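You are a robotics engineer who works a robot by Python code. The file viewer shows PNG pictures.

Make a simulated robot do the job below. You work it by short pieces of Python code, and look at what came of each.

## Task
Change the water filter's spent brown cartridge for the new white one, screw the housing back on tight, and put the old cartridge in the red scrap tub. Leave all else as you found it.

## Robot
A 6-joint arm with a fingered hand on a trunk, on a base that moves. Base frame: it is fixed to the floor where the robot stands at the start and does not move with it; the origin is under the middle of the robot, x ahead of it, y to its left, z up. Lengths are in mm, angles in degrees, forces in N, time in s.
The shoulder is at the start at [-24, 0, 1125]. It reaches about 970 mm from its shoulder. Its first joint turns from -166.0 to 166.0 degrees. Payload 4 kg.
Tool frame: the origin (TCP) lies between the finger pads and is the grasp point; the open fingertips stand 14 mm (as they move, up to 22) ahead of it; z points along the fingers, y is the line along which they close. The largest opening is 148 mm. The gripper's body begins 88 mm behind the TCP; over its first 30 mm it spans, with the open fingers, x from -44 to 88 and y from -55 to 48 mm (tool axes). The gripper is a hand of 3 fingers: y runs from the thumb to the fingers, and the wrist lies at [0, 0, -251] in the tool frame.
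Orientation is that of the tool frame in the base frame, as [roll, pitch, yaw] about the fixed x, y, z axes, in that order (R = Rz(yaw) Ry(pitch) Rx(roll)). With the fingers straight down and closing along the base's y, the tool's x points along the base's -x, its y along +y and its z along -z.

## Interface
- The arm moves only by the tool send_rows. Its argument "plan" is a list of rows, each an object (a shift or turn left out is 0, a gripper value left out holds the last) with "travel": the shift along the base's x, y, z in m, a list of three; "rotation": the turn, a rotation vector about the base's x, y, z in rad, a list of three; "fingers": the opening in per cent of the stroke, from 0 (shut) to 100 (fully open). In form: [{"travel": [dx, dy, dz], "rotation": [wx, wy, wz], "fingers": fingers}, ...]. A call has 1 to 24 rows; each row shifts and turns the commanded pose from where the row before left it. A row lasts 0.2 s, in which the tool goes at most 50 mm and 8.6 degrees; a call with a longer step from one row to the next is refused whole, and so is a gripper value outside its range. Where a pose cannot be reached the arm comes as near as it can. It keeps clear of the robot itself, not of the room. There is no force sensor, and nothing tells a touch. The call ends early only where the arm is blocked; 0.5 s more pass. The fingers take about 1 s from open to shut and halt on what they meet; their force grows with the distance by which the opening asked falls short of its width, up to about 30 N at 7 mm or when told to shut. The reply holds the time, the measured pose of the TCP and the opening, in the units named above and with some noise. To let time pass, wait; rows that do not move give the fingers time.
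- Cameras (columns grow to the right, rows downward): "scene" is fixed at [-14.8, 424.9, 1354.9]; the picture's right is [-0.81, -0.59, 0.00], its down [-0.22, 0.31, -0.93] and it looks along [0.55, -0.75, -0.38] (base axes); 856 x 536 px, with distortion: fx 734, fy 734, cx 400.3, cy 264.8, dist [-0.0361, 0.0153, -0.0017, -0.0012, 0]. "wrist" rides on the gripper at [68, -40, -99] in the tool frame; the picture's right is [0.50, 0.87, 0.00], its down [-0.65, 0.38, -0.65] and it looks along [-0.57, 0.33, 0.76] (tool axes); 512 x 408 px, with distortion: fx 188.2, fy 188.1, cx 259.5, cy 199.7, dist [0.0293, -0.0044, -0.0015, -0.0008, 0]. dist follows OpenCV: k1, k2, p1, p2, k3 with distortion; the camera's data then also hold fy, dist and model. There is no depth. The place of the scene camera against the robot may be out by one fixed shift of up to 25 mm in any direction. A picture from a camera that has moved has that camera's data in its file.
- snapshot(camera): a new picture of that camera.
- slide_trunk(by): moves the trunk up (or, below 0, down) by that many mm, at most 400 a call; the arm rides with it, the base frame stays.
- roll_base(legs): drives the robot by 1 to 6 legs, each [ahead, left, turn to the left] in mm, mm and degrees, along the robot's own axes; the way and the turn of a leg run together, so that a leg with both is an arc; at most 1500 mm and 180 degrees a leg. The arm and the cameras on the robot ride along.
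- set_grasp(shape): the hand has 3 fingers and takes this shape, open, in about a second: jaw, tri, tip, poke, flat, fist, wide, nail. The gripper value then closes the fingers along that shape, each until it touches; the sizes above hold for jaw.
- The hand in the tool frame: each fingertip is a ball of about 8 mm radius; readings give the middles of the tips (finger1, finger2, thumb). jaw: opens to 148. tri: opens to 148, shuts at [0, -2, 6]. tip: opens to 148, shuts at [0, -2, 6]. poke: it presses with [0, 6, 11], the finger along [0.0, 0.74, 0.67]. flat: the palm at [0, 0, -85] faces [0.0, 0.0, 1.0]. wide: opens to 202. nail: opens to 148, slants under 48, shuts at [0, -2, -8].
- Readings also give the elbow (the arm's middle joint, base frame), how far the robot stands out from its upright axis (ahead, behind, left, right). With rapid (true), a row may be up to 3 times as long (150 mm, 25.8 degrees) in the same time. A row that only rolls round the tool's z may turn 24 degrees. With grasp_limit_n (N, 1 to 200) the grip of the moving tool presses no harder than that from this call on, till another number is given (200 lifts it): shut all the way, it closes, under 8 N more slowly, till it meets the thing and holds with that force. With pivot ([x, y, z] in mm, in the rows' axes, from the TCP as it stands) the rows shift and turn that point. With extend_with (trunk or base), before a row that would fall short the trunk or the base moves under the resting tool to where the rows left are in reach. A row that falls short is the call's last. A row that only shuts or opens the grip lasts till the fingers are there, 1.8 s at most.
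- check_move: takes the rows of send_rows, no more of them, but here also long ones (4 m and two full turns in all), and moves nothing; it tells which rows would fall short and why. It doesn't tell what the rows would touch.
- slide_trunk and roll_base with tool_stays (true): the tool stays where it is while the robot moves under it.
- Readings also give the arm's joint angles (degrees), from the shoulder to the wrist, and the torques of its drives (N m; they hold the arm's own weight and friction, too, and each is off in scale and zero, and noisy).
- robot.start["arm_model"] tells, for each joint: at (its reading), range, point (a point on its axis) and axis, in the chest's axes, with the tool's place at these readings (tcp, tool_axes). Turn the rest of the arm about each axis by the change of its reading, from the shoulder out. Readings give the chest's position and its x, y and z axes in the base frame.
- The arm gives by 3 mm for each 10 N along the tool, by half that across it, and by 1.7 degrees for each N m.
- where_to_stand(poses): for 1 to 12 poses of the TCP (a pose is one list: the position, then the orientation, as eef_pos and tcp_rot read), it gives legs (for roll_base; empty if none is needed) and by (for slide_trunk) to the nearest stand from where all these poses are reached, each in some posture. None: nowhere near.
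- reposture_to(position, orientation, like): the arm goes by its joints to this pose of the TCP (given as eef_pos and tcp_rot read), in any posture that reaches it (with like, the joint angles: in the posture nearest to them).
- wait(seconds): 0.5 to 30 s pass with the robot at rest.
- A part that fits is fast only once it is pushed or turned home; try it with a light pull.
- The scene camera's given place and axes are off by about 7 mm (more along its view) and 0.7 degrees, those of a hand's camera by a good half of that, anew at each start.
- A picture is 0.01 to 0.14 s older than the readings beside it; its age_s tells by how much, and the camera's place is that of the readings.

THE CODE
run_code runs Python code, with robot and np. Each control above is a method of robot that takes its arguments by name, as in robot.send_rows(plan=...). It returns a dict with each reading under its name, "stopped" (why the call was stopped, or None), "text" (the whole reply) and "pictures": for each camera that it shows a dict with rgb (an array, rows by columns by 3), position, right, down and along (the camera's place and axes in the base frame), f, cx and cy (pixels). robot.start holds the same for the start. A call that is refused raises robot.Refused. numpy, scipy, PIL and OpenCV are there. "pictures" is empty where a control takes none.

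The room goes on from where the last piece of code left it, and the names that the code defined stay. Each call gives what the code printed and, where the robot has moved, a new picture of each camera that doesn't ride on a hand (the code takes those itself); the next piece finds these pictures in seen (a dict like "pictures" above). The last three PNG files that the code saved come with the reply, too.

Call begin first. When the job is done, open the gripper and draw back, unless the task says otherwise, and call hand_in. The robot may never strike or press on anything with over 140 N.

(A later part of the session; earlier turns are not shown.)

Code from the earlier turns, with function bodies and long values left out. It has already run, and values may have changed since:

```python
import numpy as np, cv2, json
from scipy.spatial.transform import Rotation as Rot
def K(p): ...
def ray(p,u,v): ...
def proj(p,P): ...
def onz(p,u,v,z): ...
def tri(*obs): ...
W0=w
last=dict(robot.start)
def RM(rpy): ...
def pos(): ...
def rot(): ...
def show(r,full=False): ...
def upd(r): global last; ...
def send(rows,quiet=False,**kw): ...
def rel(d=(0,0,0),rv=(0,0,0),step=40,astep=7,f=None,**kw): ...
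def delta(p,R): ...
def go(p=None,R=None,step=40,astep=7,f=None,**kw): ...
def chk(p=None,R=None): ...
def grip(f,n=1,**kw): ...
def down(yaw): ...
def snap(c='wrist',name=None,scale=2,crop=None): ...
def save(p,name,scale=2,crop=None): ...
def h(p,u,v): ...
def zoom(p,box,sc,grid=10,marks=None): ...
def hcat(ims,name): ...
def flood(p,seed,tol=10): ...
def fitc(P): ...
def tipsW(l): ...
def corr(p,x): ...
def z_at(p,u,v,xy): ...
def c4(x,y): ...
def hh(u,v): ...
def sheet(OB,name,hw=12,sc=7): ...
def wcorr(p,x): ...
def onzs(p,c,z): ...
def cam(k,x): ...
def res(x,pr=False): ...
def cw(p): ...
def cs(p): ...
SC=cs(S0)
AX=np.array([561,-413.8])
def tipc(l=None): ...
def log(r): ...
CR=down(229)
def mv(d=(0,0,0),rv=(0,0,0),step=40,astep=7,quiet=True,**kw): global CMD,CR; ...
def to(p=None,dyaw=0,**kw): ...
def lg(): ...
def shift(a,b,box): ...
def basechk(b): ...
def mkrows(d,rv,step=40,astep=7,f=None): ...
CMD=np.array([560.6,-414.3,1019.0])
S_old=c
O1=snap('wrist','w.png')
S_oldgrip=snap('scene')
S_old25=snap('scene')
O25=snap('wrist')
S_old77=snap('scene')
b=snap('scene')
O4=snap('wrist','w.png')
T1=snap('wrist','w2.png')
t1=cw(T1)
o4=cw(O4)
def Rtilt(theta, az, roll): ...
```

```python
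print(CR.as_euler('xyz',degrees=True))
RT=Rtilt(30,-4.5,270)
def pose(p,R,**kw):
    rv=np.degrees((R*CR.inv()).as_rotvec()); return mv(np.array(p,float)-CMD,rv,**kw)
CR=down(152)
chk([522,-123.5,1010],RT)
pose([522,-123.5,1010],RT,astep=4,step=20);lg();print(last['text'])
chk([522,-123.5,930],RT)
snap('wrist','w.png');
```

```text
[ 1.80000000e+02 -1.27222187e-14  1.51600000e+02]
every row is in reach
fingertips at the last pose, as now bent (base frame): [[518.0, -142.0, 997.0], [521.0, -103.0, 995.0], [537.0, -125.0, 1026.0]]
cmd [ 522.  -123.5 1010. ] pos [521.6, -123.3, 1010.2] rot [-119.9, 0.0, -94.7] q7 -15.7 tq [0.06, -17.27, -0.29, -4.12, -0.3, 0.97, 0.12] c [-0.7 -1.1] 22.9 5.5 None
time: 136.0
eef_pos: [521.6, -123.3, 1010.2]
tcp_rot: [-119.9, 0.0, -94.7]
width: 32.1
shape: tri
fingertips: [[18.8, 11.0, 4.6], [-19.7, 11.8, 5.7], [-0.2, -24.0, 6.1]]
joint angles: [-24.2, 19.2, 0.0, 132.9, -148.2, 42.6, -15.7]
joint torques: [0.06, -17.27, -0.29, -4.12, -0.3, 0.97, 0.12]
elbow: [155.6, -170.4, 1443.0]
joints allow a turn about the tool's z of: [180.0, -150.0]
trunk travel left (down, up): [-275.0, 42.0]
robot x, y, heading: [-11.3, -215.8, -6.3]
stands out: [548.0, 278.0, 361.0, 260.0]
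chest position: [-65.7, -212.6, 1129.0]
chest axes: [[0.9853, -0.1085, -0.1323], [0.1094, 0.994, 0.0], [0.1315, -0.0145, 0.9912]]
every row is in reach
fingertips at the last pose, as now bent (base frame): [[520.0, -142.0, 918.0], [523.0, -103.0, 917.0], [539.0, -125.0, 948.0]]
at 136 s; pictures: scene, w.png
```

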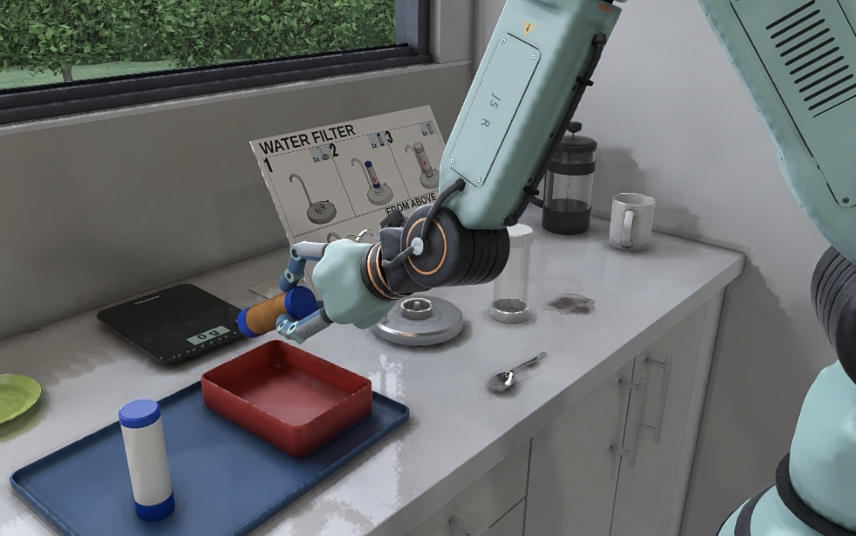

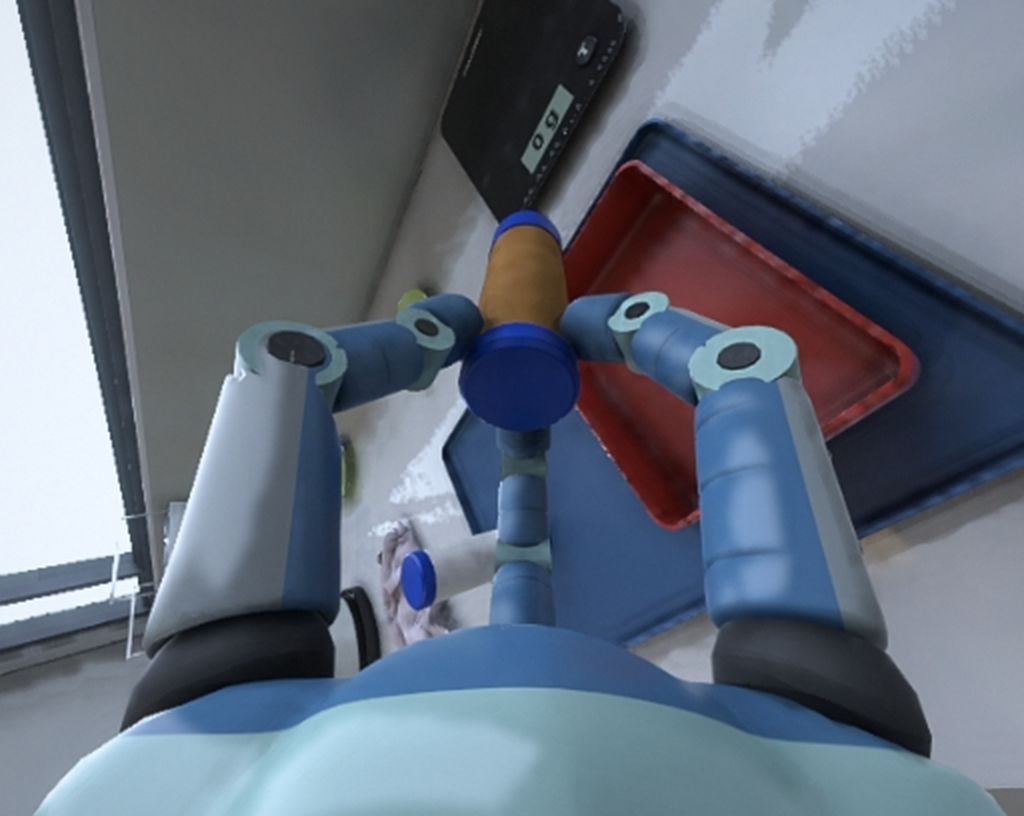

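```python
to([521,-123.5,945],step=12);lg()
snap('scene','c.png',3,(180,260,440,480))
t0=last['joint torques']
for i in range(9):
    mv((0,0,-2));lg()
    if last['joint torques'][5]<t0[5]-0.35 or last['joint torques'][1]>t0[1]+1.5: break
snap('scene','d.png',4,(180,260,440,480));snap('wrist','w.png');
```

```text
cmd [ 521.  -123.5  945. ] pos [519.6, -123.1, 946.3] rot [-120.0, 0.0, -94.8] q7 -8.7 tq [-0.05, -19.36, -0.31, -2.97, -0.33, 1.0, 0.09] c [-0.7 -1.1] 22.9 5.5 None
cmd [ 521.  -123.5  943. ] pos [520.0, -123.4, 942.4] rot [-120.0, 0.0, -94.7] q7 -8.5 tq [0.27, -19.05, -0.11, -3.27, -0.37, 1.04, 0.09] c [-0.7 -1. ] 22.9 5.3 None
cmd [ 521.  -123.5  941. ] pos [520.5, -122.6, 941.4] rot [-120.0, 0.0, -94.7] q7 -8.5 tq [0.03, -18.58, -0.09, -3.16, -0.36, 1.06, 0.12] c [-0.7 -1. ] 22.9 5.3 None
cmd [ 521.  -123.5  939. ] pos [521.4, -123.3, 940.1] rot [-119.9, 0.0, -94.6] q7 -8.3 tq [-0.56, -18.52, -0.1, -2.82, -0.24, 1.08, 0.14] c [-0.7 -1. ] 22.9 5.3 None
cmd [ 521.  -123.5  937. ] pos [520.7, -122.3, 939.5] rot [-119.9, 0.0, -94.6] q7 -8.3 tq [-0.32, -19.27, -0.14, -2.7, -0.28, 1.02, 0.1] c [-0.7 -1. ] 22.9 5.3 None
cmd [ 521.  -123.5  935. ] pos [519.8, -122.0, 937.1] rot [-119.9, 0.0, -94.6] q7 -8.0 tq [0.18, -18.55, -0.34, -2.37, -0.34, 1.09, 0.09] c [-0.7 -1. ] 22.9 5.3 None
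cmd [ 521.  -123.5  933. ] pos [521.4, -123.7, 934.3] rot [-119.9, 0.0, -94.6] q7 -7.8 tq [-0.23, -19.71, -0.31, -2.92, -0.27, 1.02, 0.09] c [-0.7 -1. ] 22.9 5.3 None
cmd [ 521.  -123.5  931. ] pos [521.3, -123.7, 931.0] rot [-120.0, -0.1, -94.6] q7 -7.6 tq [-0.23, -19.83, -0.2, -2.4, -0.29, 1.04, 0.1] c [-0.7 -1. ] 22.9 5.3 None
cmd [ 521.  -123.5  929. ] pos [521.7, -123.8, 930.6] rot [-119.8, 0.1, -94.6] q7 -7.5 tq [-0.22, -18.87, -0.25, -2.55, -0.24, 0.99, 0.14] c [-0.7 -1. ] 22.9 5.3 None
cmd [ 521.  -123.5  927. ] pos [520.2, -122.1, 928.6] rot [-119.8, 0.0, -94.6] q7 -7.4 tq [-0.89, -17.83, -0.29, -2.31, -0.19, 0.77, 0.05] c [-0.7 -1. ] 22.9 5.3 None
at 144 s; pictures: scene, c.png, d.png, w.png
```

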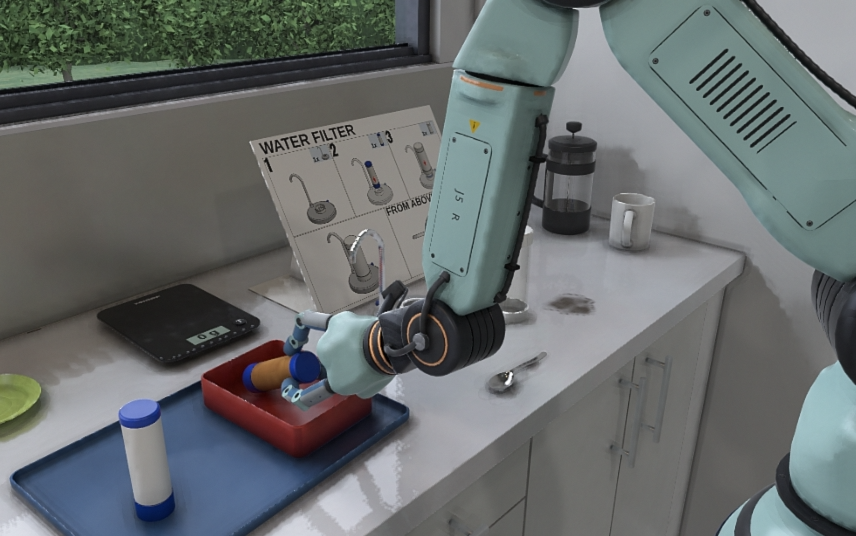

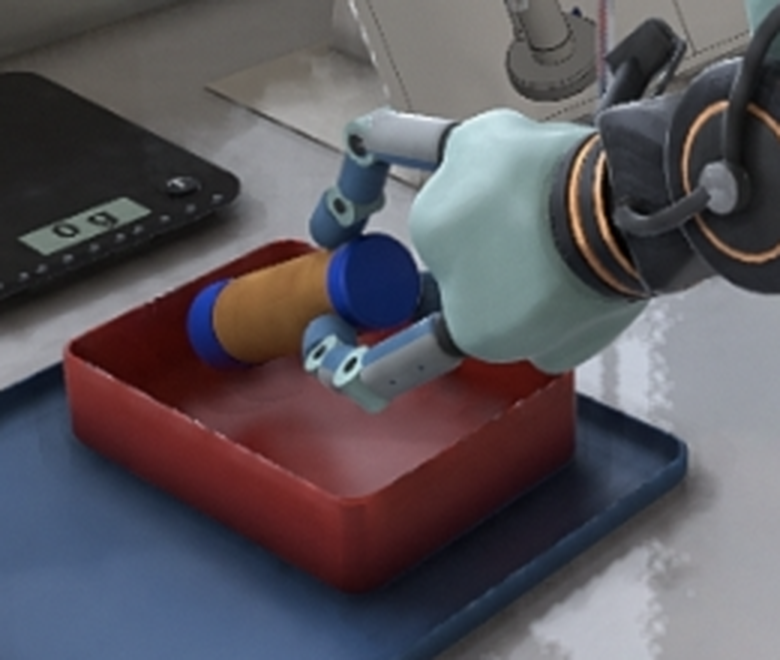

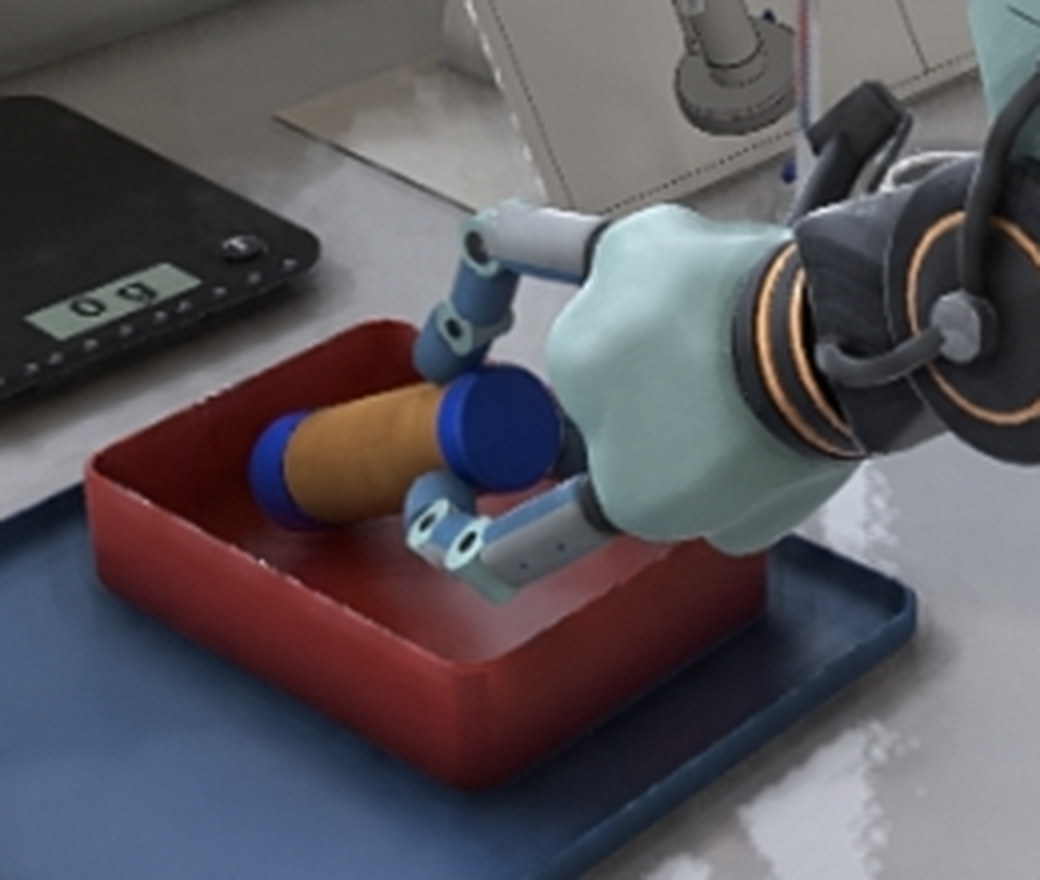

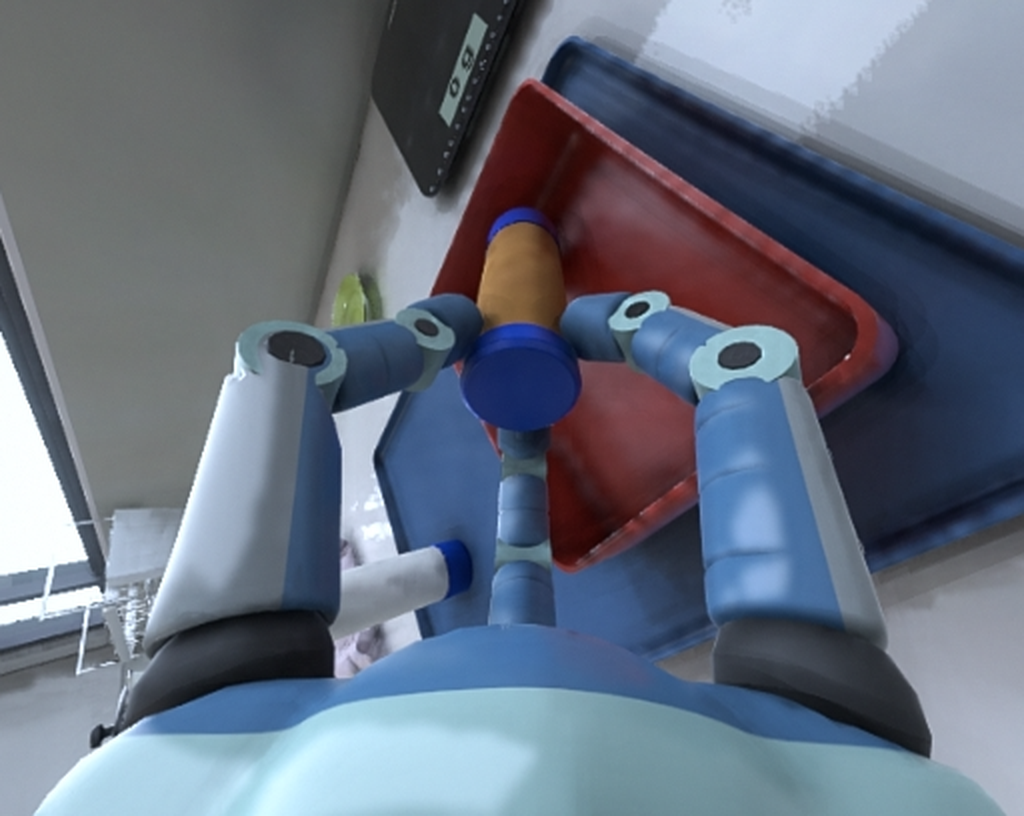

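```python
send([{'fingers':f} for f in (24,26.5,29,31.5,34,36.5,39,42)],quiet=True);lg()
upd(robot.wait(seconds=1))
snap('scene','d.png',4,(180,260,440,480));snap('wrist','w.png');
```

```text
cmd [ 521.  -123.5  927. ] pos [521.6, -122.8, 928.1] rot [-119.8, 0.0, -94.6] q7 -7.4 tq [-0.33, -18.52, -0.49, -2.33, -0.24, 0.74, 0.1] c [-0.   0.7] 39.0 5.9 None
at 148 s; pictures: scene, d.png, w.png
```

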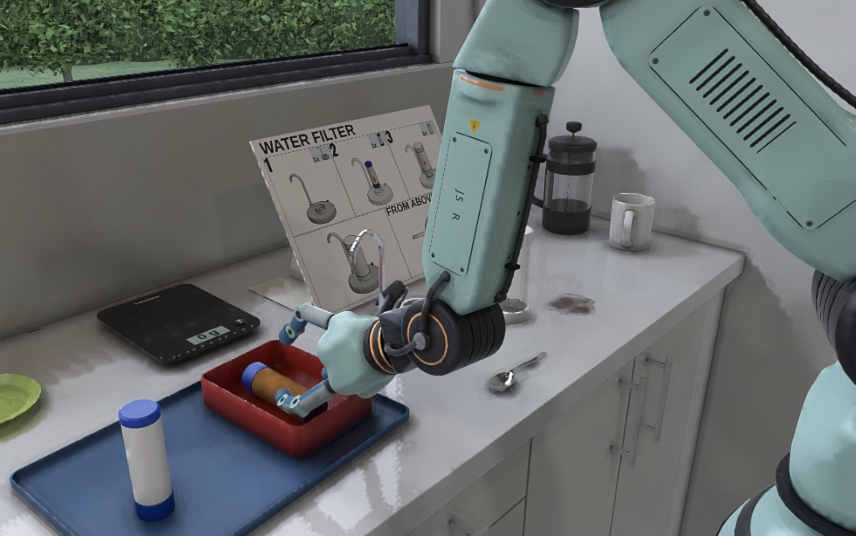

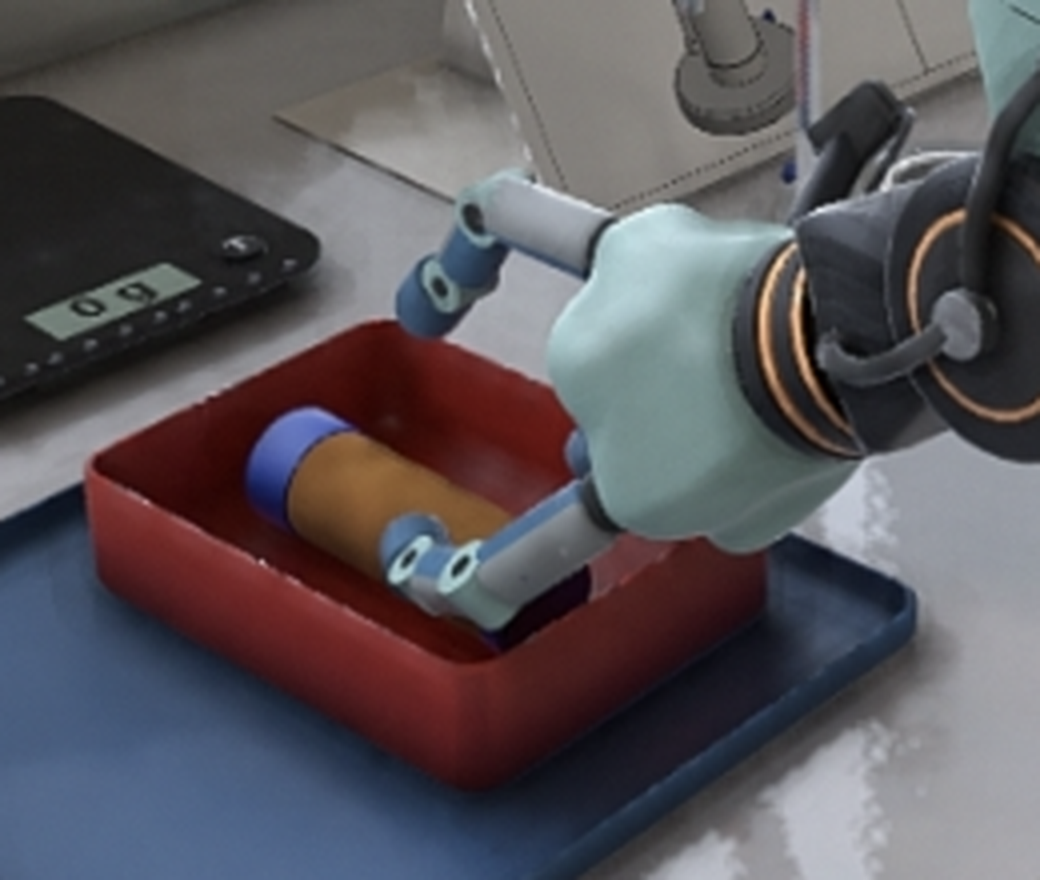

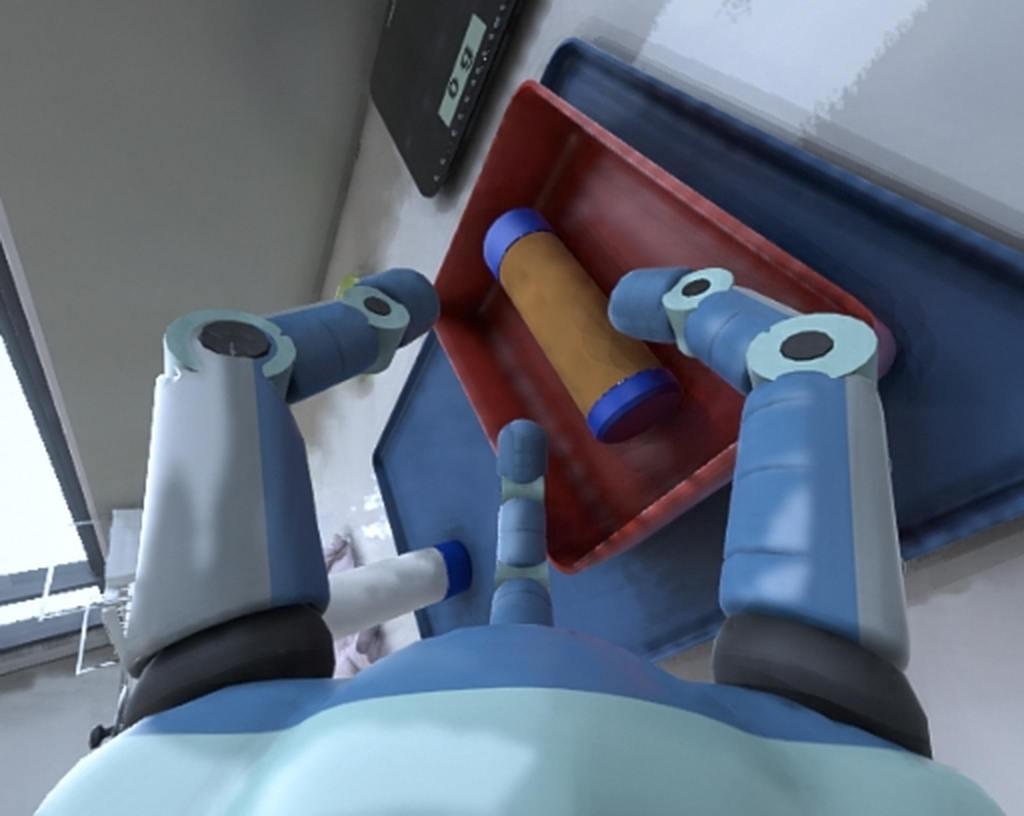

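```python
to([522,-123.5,1010],step=15)
chk([520,-110,1150],down(152))
pose([520,-110,1150],down(152),astep=4,step=20);lg();print(last['joint angles'])
to([535.1,83.2,1060],step=30);lg()
grip(40,quiet=True)
to([535.1,83.2,1003.5],step=20);lg()
N1=snap('wrist','w.png');snap('scene','c.png',3,(30,260,280,536))
hcat([zoom(p,(200,70,320,250),5) for p in (O1,N1)],'d.png')
```

```text
every row is in reach
fingertips at the last pose, as now bent (base frame): [[499.0, -76.0, 1146.0], [559.0, -109.0, 1146.0], [502.0, -144.0, 1146.0]]
cmd [ 520. -110. 1150.] pos [520.7, -109.4, 1150.6] rot [-179.7, 0.0, 152.2] q7 -49.9 tq [-0.07, -20.2, -0.22, -5.64, -0.19, 0.07, 0.03] c [-0.   0.7] 39.0 5.9 None
[-18.3, 22.9, 0.0, 70.8, -2.6, 79.1, -49.9]
cmd [ 535.1   83.2 1060. ] pos [535.9, 82.3, 1061.6] rot [-179.7, 0.1, 152.3] q7 -32.4 tq [-0.65, -25.04, -0.33, -5.91, -0.01, -0.06, 0.09] c [-0.   0.7] 39.0 5.9 None
cmd [ 535.1   83.2 1003.5] pos [535.0, 84.5, 1003.8] rot [-179.7, 0.0, 152.3] q7 -32.1 tq [-1.11, -25.62, -0.28, -5.6, -0.09, -0.07, 0.11] c [-1.3 -0.4] 37.4 5.7 None
at 160 s; pictures: scene, w.png, c.png, d.png
```

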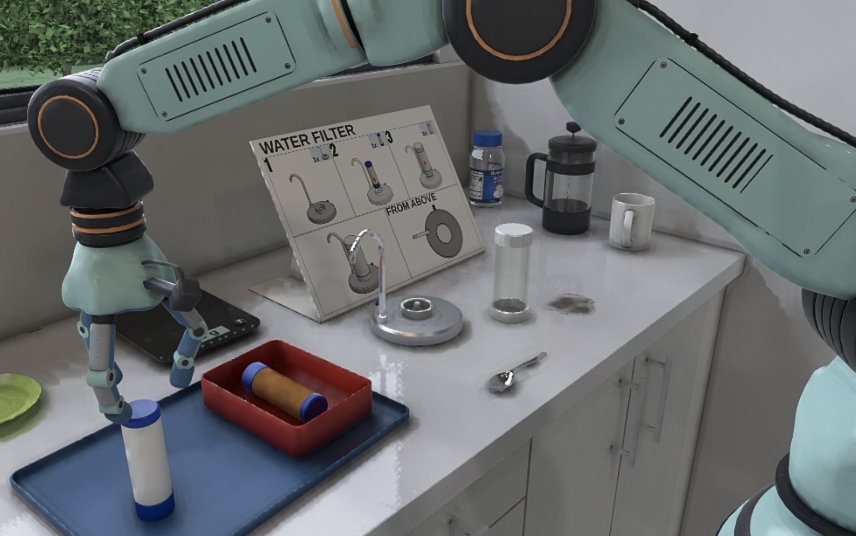

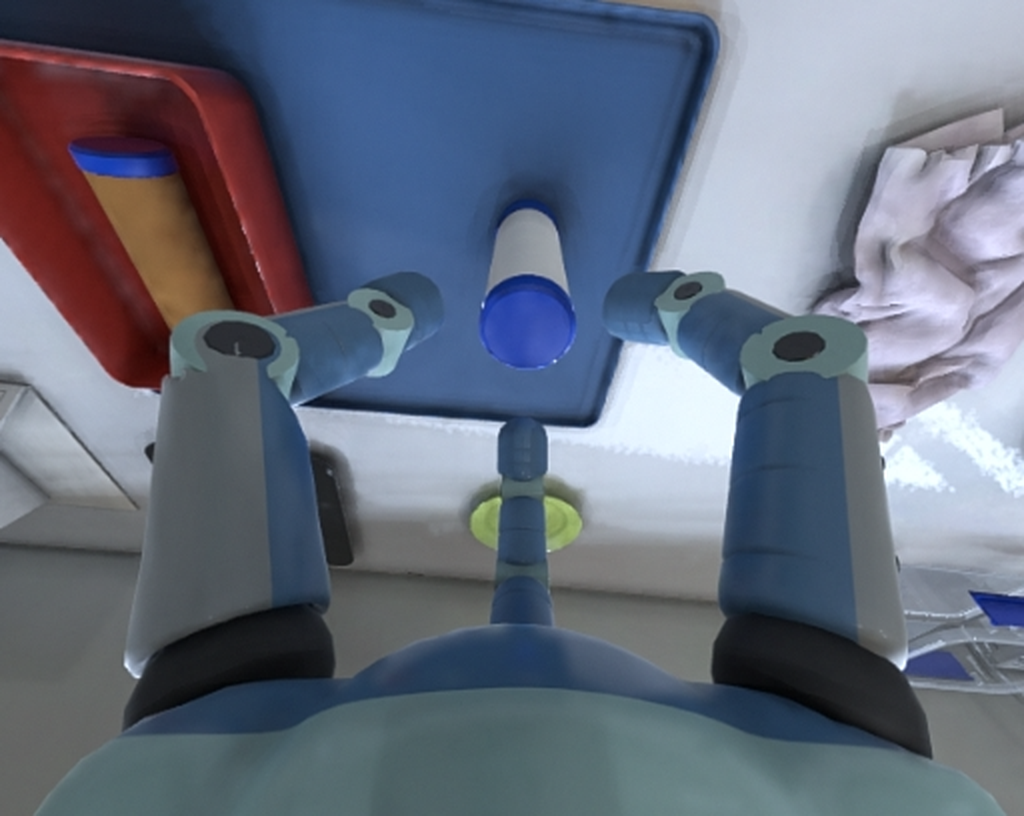

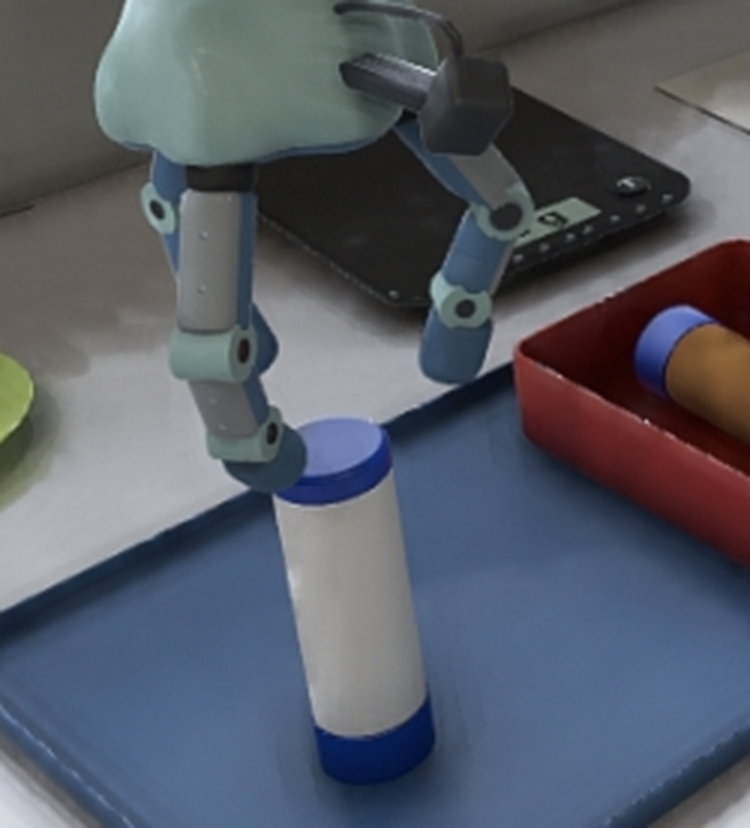

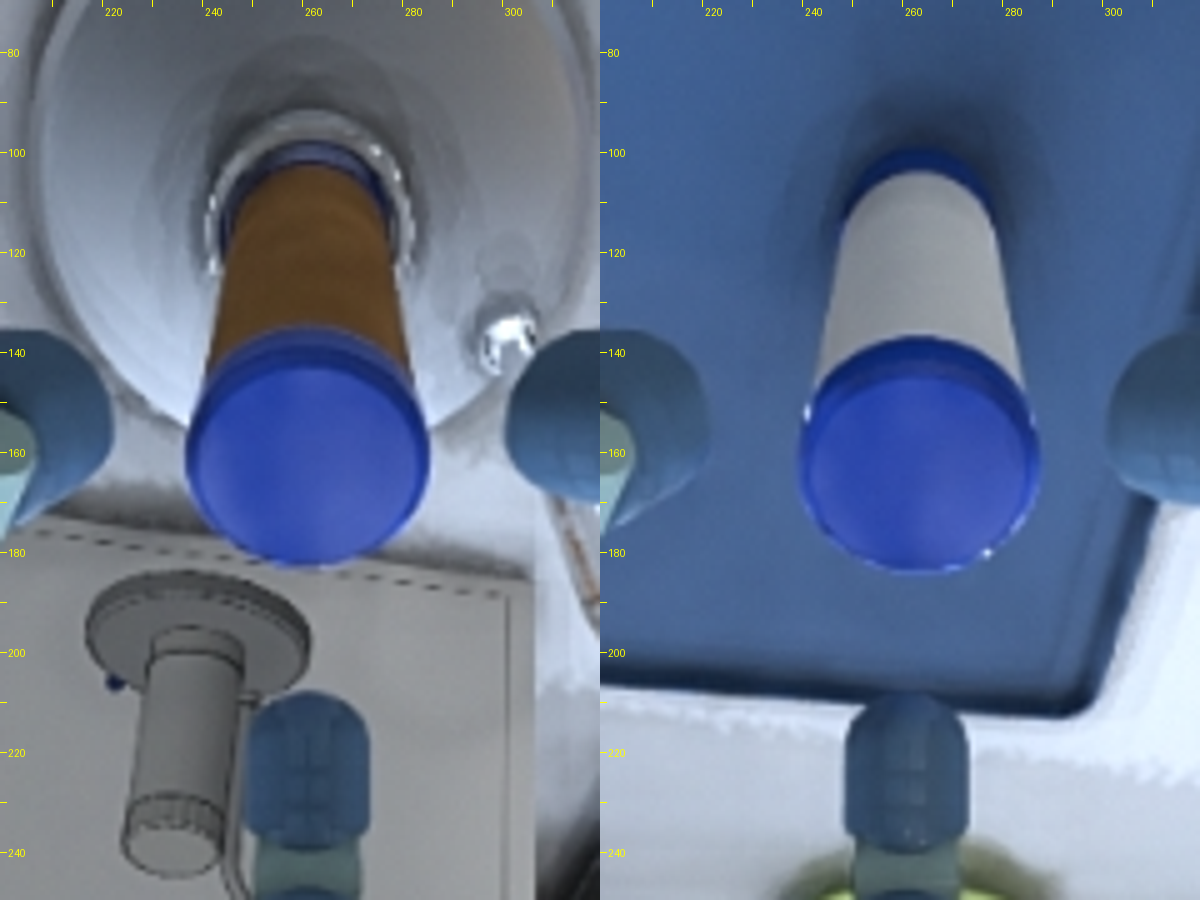

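```python
to([536.2,84.8,966.4],step=12);lg()
N2=snap('wrist')
grip(26,quiet=True);lg()
grip(0,quiet=True,grasp_limit_n=5);lg();tipc()
grip(0,2,quiet=True,grasp_limit_n=20);lg();tipc()
N3=snap('wrist')
mv((0,0,12),step=4);lg()
mv((0,0,60),step=15);lg()
N4=snap('wrist');snap('scene','c.png',3,(30,260,280,536))
hcat([zoom(p,(220,90,300,230),5) for p in (O25,N2,N3,N4)],'d.png')
```

```text
cmd [536.2  84.8 966.4] pos [536.0, 86.0, 967.2] rot [-179.7, 0.0, 152.3] q7 -32.0 tq [-1.39, -25.99, -0.09, -5.48, -0.09, -0.08, 0.1] c [-1.3 -0.4] 37.4 5.7 None
cmd [536.2  84.8 966.4] pos [536.0, 86.2, 967.6] rot [-179.7, 0.1, 152.3] q7 -32.0 tq [-1.16, -25.41, -0.11, -5.52, -0.06, 0.16, 0.15] c [0.2 0.2] 26.1 5.8 None
cmd [536.2  84.8 966.4] pos [536.0, 86.1, 967.4] rot [-179.7, 0.0, 152.3] q7 -32.0 tq [-1.43, -26.12, -0.19, -6.3, -0.05, 0.02, 0.1] c [-0.6  1.8] 24.0 6.0 None
   tips [[20.8, 12.7, 5.6], [-22.1, 12.6, 6.2], [-0.5, -22.2, 6.2]] centre tool [-0.6  1.8] r 24.0 world [537.4  87.4 961.4]
cmd [536.2  84.8 966.4] pos [536.1, 86.1, 967.4] rot [-179.7, 0.0, 152.3] q7 -32.0 tq [-1.62, -26.91, 0.16, -5.98, -0.1, -0.01, 0.13] c [-0.8  1.3] 23.3 5.6 None
   tips [[20.2, 11.4, 5.3], [-21.3, 12.2, 6.3], [0.2, -22.0, 5.1]] centre tool [-0.8  1.3] r 23.3 world [537.3  86.8 961.8]
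cmd [536.2  84.8 978.4] pos [536.9, 84.7, 978.0] rot [-179.7, 0.0, 152.3] q7 -32.0 tq [-1.9, -27.14, -0.1, -6.17, -0.06, 0.08, 0.11] c [-0.8  1.3] 23.3 5.6 None
cmd [ 536.2   84.8 1038.4] pos [535.0, 85.3, 1039.3] rot [-179.7, 0.0, 152.3] q7 -32.2 tq [-0.76, -26.1, -0.04, -6.01, -0.11, -0.05, 0.06] c [-0.8  1.3] 23.3 5.6 None
at 167 s; pictures: scene, c.png, d.png
```

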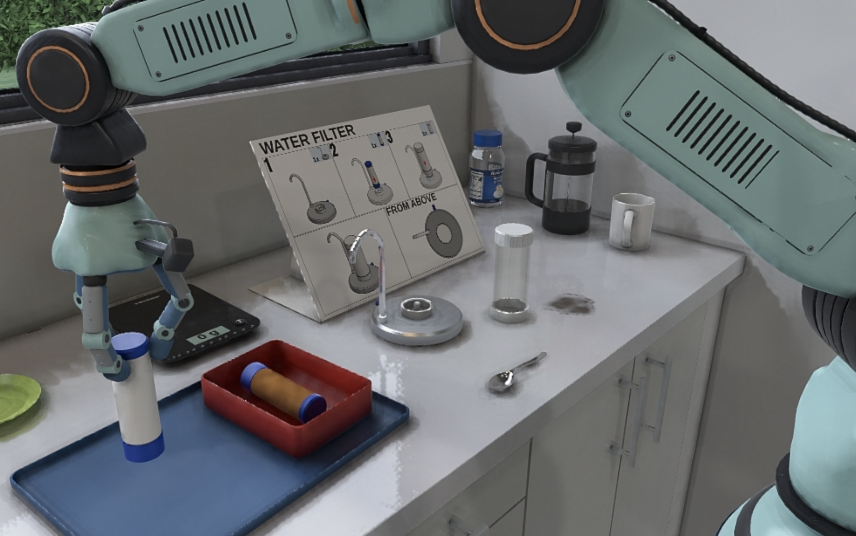

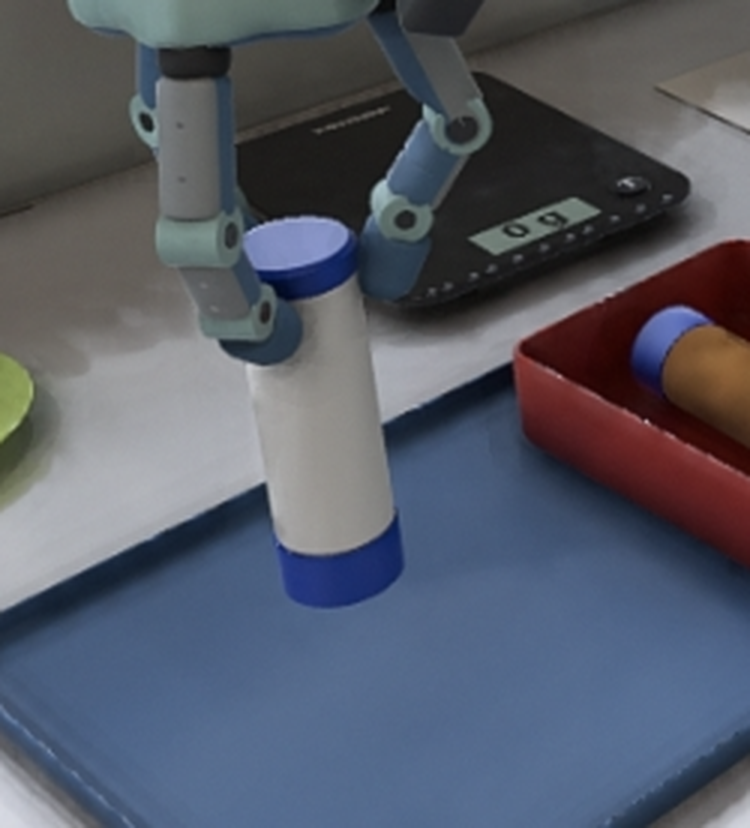

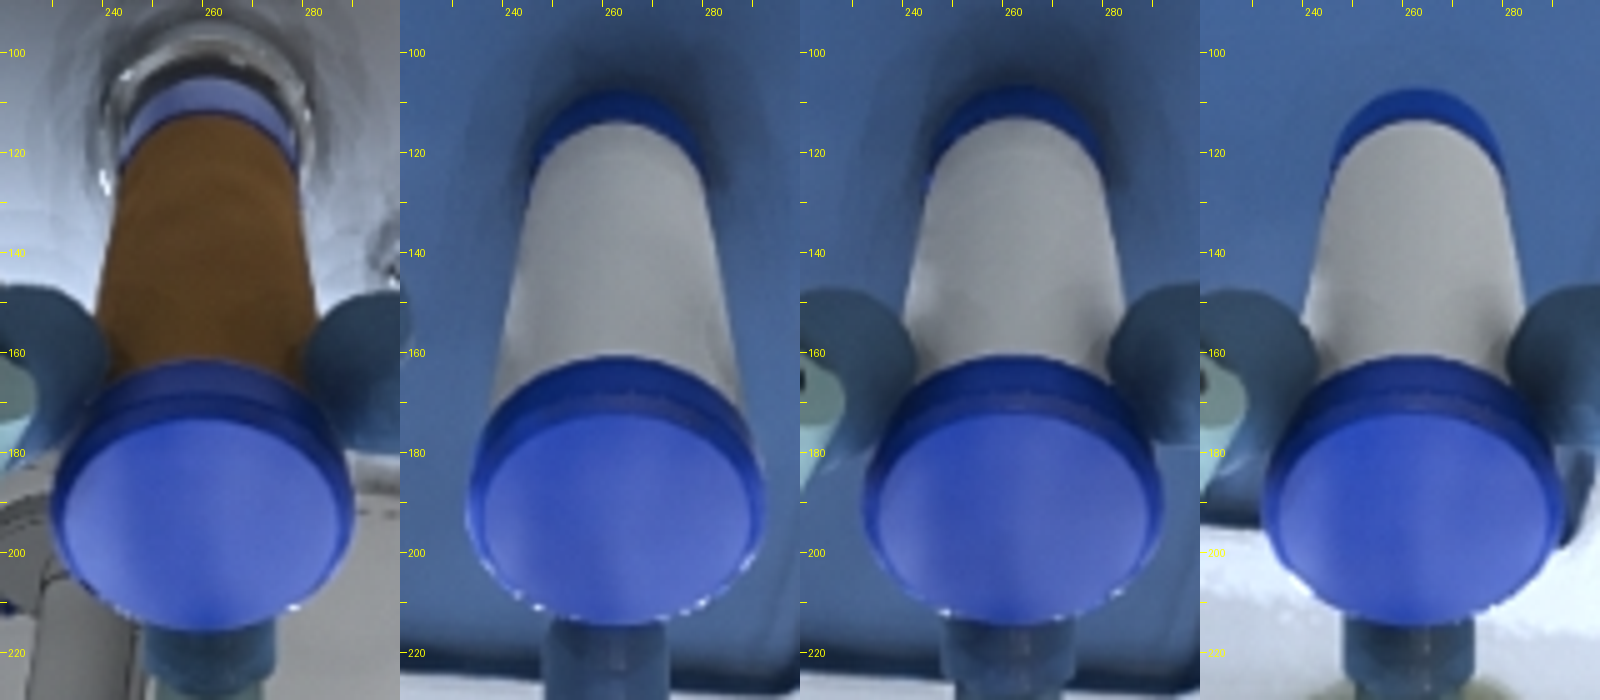

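```python
to([520,60,1150],step=30)
to([500,-414.5,1150],step=35)
to([559,-416.5,1060],step=20);lg()
to([559,-416.5,1008],step=12);lg()
N5=snap('wrist');b=snap('scene')
hcat([zoom(p,(230,80,295,150),10) for p in (O25,N5)],'d.png')
hcat([zoom(p,(392,270,442,326),14) for p in (S_old25,b)],'c.png')
```

```text
cmd [ 559.  -416.5 1060. ] pos [557.3, -416.4, 1059.0] rot [-179.7, -0.1, 152.3] q7 -81.9 tq [1.98, -25.32, -0.2, -6.11, -0.07, -0.06, 0.07] c [-0.8  1.3] 23.3 5.3 None
cmd [ 559.  -416.5 1008. ] pos [557.9, -416.1, 1007.8] rot [-179.7, -0.1, 152.3] q7 -81.9 tq [2.13, -25.33, -0.37, -6.4, -0.07, -0.11, 0.06] c [-0.8  1.3] 23.3 5.3 None
at 174 s; pictures: scene, d.png, c.png
```

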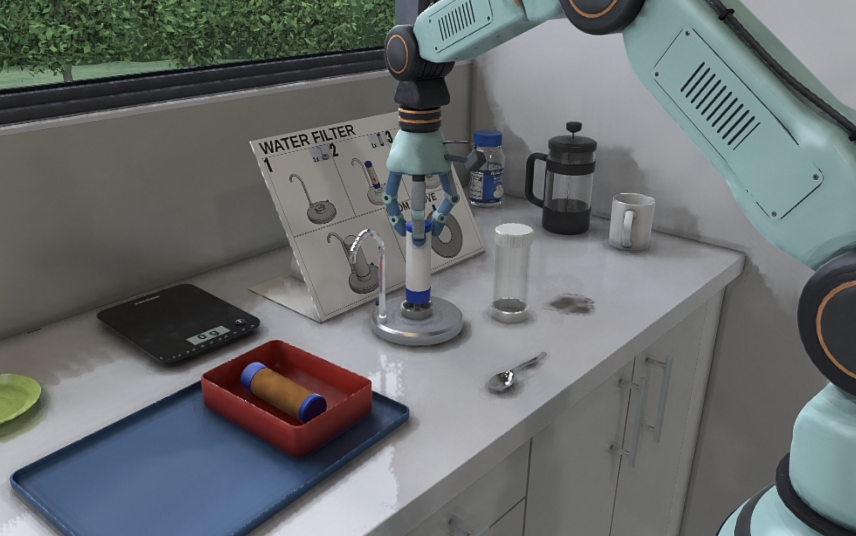

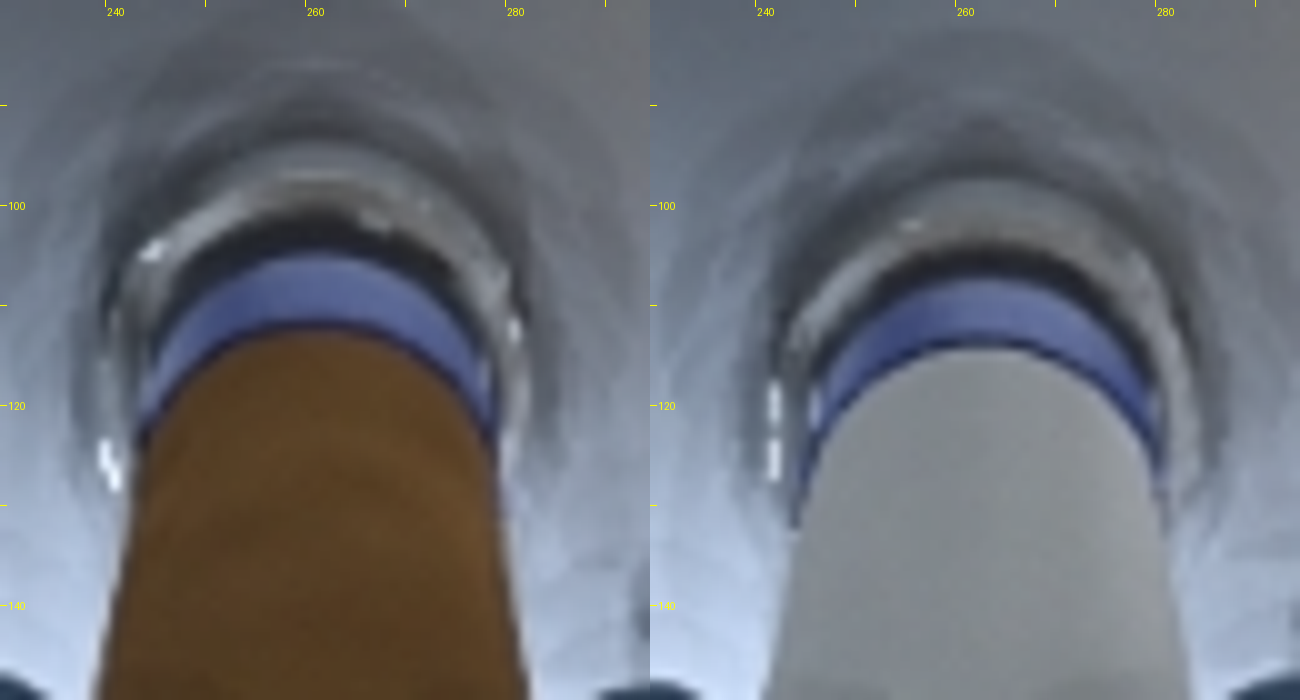

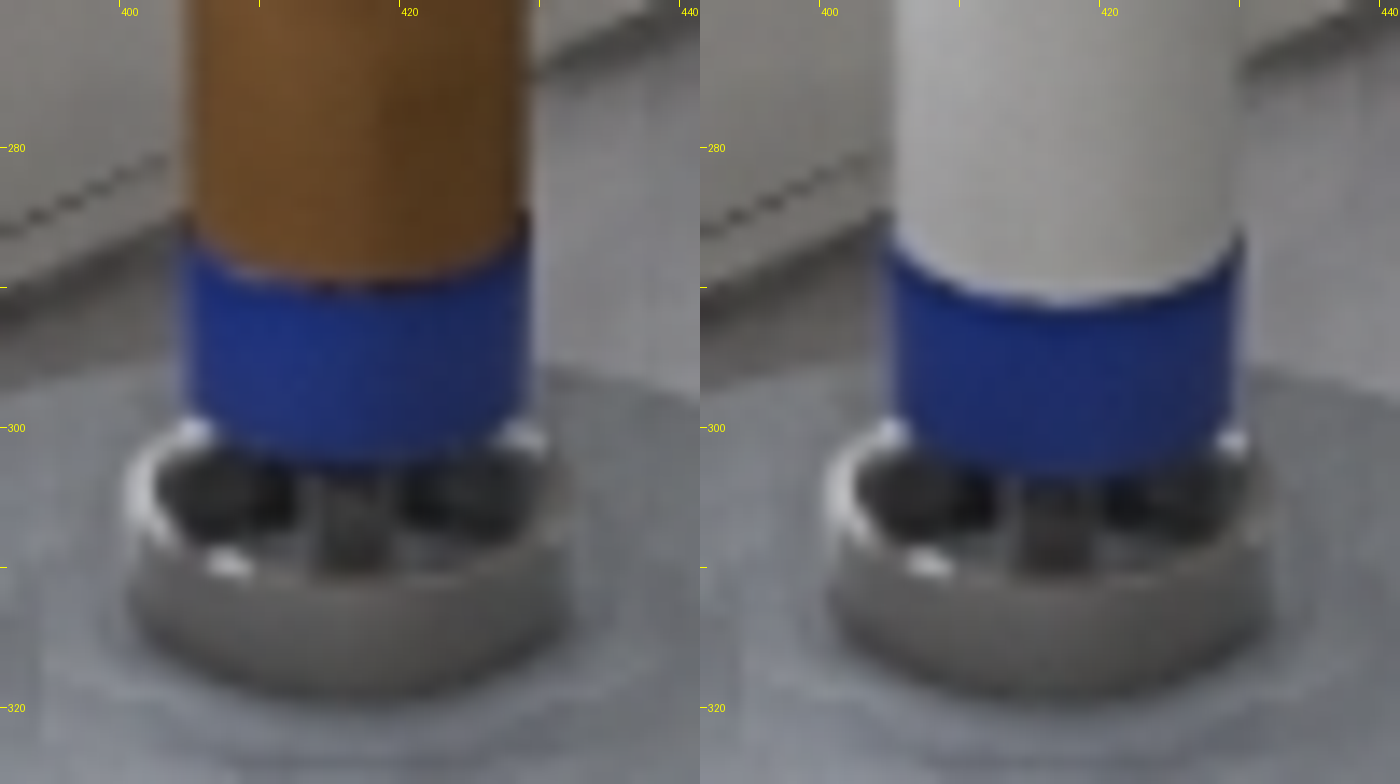

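```python
mv((1.0,0.5,0))
t0=np.mean([last['joint torques'][1],-25.3])
to([560,-416,1002],step=3);lg()
for i in range(12):
    mv((0,0,-2));lg()
    if last['joint torques'][1]>t0+3.5: break
N6=snap('wrist');b=snap('scene');basechk(b)
hcat([zoom(p,(385,215,450,326),9) for p in (S_oldgrip,b)],'c.png')
```

```text
cmd [ 560. -416. 1002.] pos [560.7, -415.4, 1002.0] rot [-179.7, 0.0, 152.3] q7 -81.8 tq [1.92, -25.13, 0.04, -6.15, -0.09, 0.08, 0.12] c [-0.8  1.3] 23.3 5.3 None
cmd [ 560. -416. 1000.] pos [558.9, -415.4, 1000.3] rot [-179.7, -0.1, 152.3] q7 -81.8 tq [2.04, -25.37, -0.2, -5.83, -0.1, -0.04, 0.12] c [-0.8  1.3] 23.3 5.3 None
cmd [ 560. -416.  998.] pos [560.2, -416.4, 998.8] rot [-179.7, -0.1, 152.3] q7 -81.9 tq [2.46, -26.06, -0.38, -6.07, -0.13, -0.02, 0.08] c [-0.8  1.3] 23.3 5.3 None
cmd [ 560. -416.  996.] pos [559.4, -416.1, 996.9] rot [-179.7, -0.1, 152.3] q7 -81.9 tq [2.19, -26.2, -0.32, -5.75, -0.14, -0.06, 0.05] c [-0.7  1.3] 23.3 5.3 None
cmd [ 560. -416.  994.] pos [560.7, -414.3, 995.8] rot [-179.7, -0.1, 152.3] q7 -81.8 tq [1.84, -25.28, -0.34, -6.04, -0.2, -0.02, 0.17] c [-0.7  1.3] 23.3 5.3 None
cmd [ 560. -416.  992.] pos [560.5, -416.1, 992.9] rot [-179.7, -0.1, 152.3] q7 -81.8 tq [1.87, -25.53, 0.23, -5.85, -0.14, -0.04, 0.16] c [-0.7  1.3] 23.3 5.3 None
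cmd [ 560. -416.  990.] pos [560.3, -415.2, 991.2] rot [-179.7, -0.1, 152.3] q7 -81.8 tq [1.86, -24.7, -0.38, -5.94, -0.18, -0.06, 0.09] c [-0.7  1.3] 23.3 5.3 None
cmd [ 560. -416.  988.] pos [560.0, -416.1, 989.6] rot [-179.7, -0.1, 152.3] q7 -81.8 tq [1.76, -24.75, -0.17, -6.17, -0.17, -0.07, 0.07] c [-0.7  1.3] 23.3 5.3 None
cmd [ 560. -416.  986.] pos [560.1, -415.0, 984.7] rot [-179.7, 0.0, 152.3] q7 -81.8 tq [1.65, -26.04, -0.13, -5.72, -0.14, -0.01, 0.13] c [-0.7  1.3] 23.3 5.3 None
cmd [ 560. -416.  984.] pos [558.6, -415.8, 983.5] rot [-179.8, 0.0, 152.3] q7 -81.8 tq [1.43, -25.52, -0.12, -6.1, -0.17, 0.06, 0.14] c [-0.7  1.3] 23.3 5.3 None
cmd [ 560. -416.  982.] pos [558.8, -416.0, 983.1] rot [-179.7, 0.0, 152.3] q7 -81.8 tq [1.73, -21.3, -0.44, -4.55, 0.01, 0.05, 0.11] c [-0.7  1.3] 23.3 5.3 None
spout [0.41 0.05] base [ 0.12 -0.25] card [-0.02  0.01]
at 181 s; pictures: scene, c.png
```

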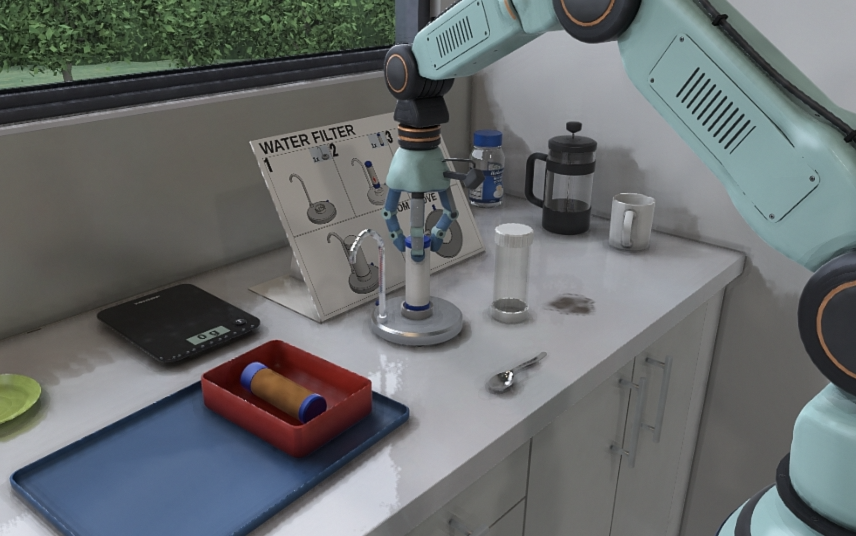

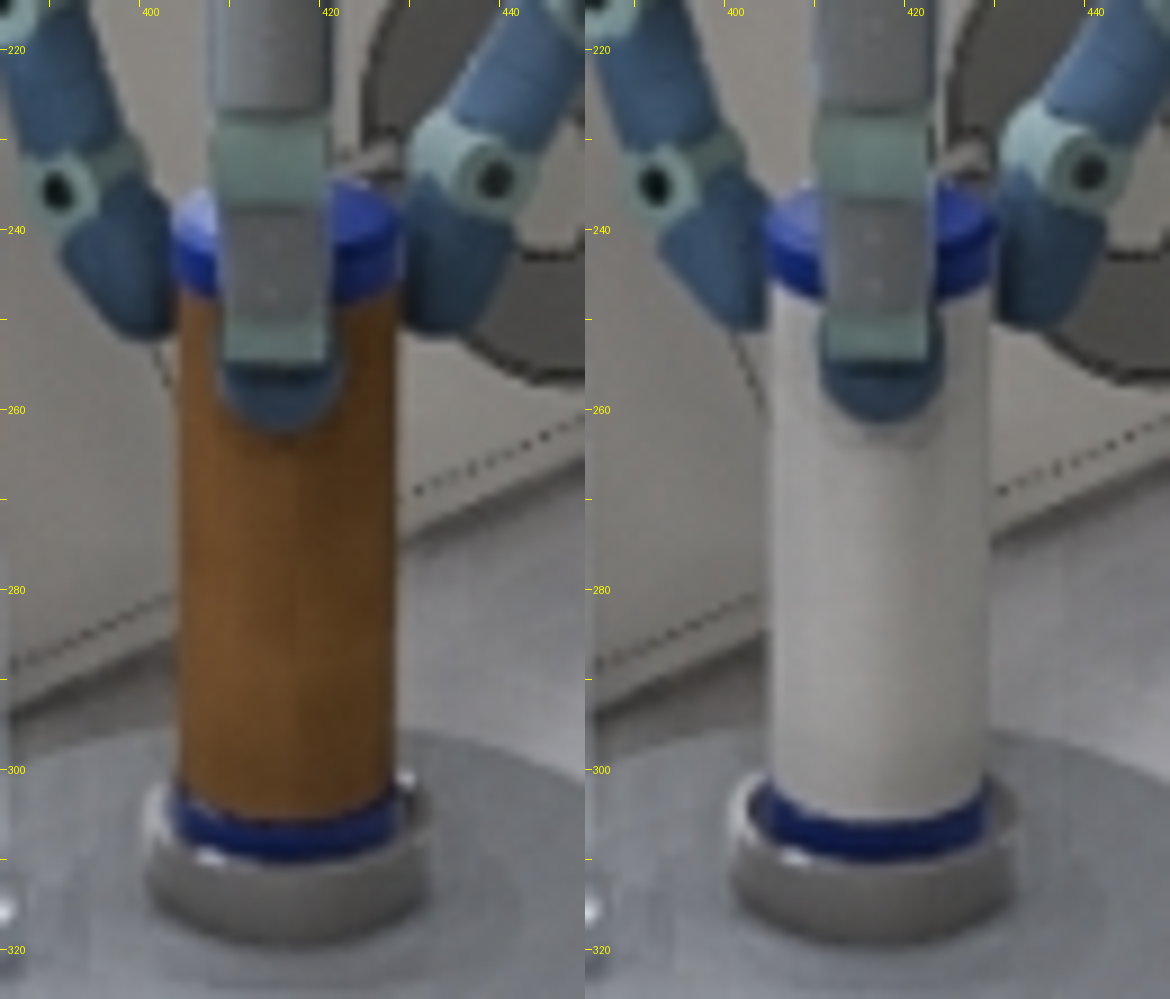

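```python
mv((0,0,-2.5));lg()
mv((0,0,3.5));lg()
grip(28,quiet=True);grip(40,quiet=True);lg()
to([560,-416,1020],step=10);lg()
N7=snap('wrist')
to([560,-416,1067],step=20)
to([462,-530,1067],dyaw=28,step=25);lg()
grip(50,quiet=True)
to([462,-530,1020],step=20);lg()
S_new=snap('scene');basechk(S_new)
hcat([zoom(p,(385,215,450,326),9) for p in (S_old,S_new)],'c.png')
H1=snap('wrist','w.png')
```

```text
cmd [ 560.  -416.   979.5] pos [559.5, -415.7, 983.4] rot [-179.9, 0.2, 152.3] q7 -81.8 tq [1.22, -18.62, -0.35, -3.25, -0.06, -0.05, 0.12] c [-0.7  1.3] 23.3 5.3 None
cmd [ 560. -416.  983.] pos [559.5, -415.7, 983.8] rot [-179.8, 0.1, 152.3] q7 -81.8 tq [1.86, -24.69, -0.09, -5.58, -0.09, 0.06, 0.09] c [-0.7  1.3] 23.3 5.3 None
cmd [ 560. -416.  983.] pos [559.5, -415.7, 983.4] rot [-179.7, 0.1, 152.3] q7 -81.8 tq [1.75, -24.78, -0.44, -5.81, -0.15, -0.02, 0.12] c [-0.4  0.7] 37.0 6.0 None
cmd [ 560. -416. 1020.] pos [560.7, -415.2, 1020.8] rot [-179.7, 0.1, 152.3] q7 -81.8 tq [1.31, -24.19, -0.33, -5.96, -0.2, 0.06, 0.14] c [-0.4  0.7] 37.0 6.0 None
cmd [ 462. -530. 1067.] pos [462.2, -530.5, 1068.3] rot [-180.0, 0.0, -179.8] q7 -124.9 tq [1.81, -21.57, -0.15, -6.06, -0.18, 0.01, 0.14] c [-0.4  0.7] 37.0 6.0 None
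cmd [ 462. -530. 1020.] pos [462.0, -530.6, 1021.8] rot [-180.0, 0.0, -179.9] q7 -124.9 tq [2.15, -22.78, 0.16, -5.13, -0.19, -0.05, 0.11] c [0.5 0.6] 45.7 5.9 None
spout [0.43 0.04] base [ 0.24 -0.23] card [-0.02 -0.  ]
at 190 s; pictures: scene, c.png, w.png
```

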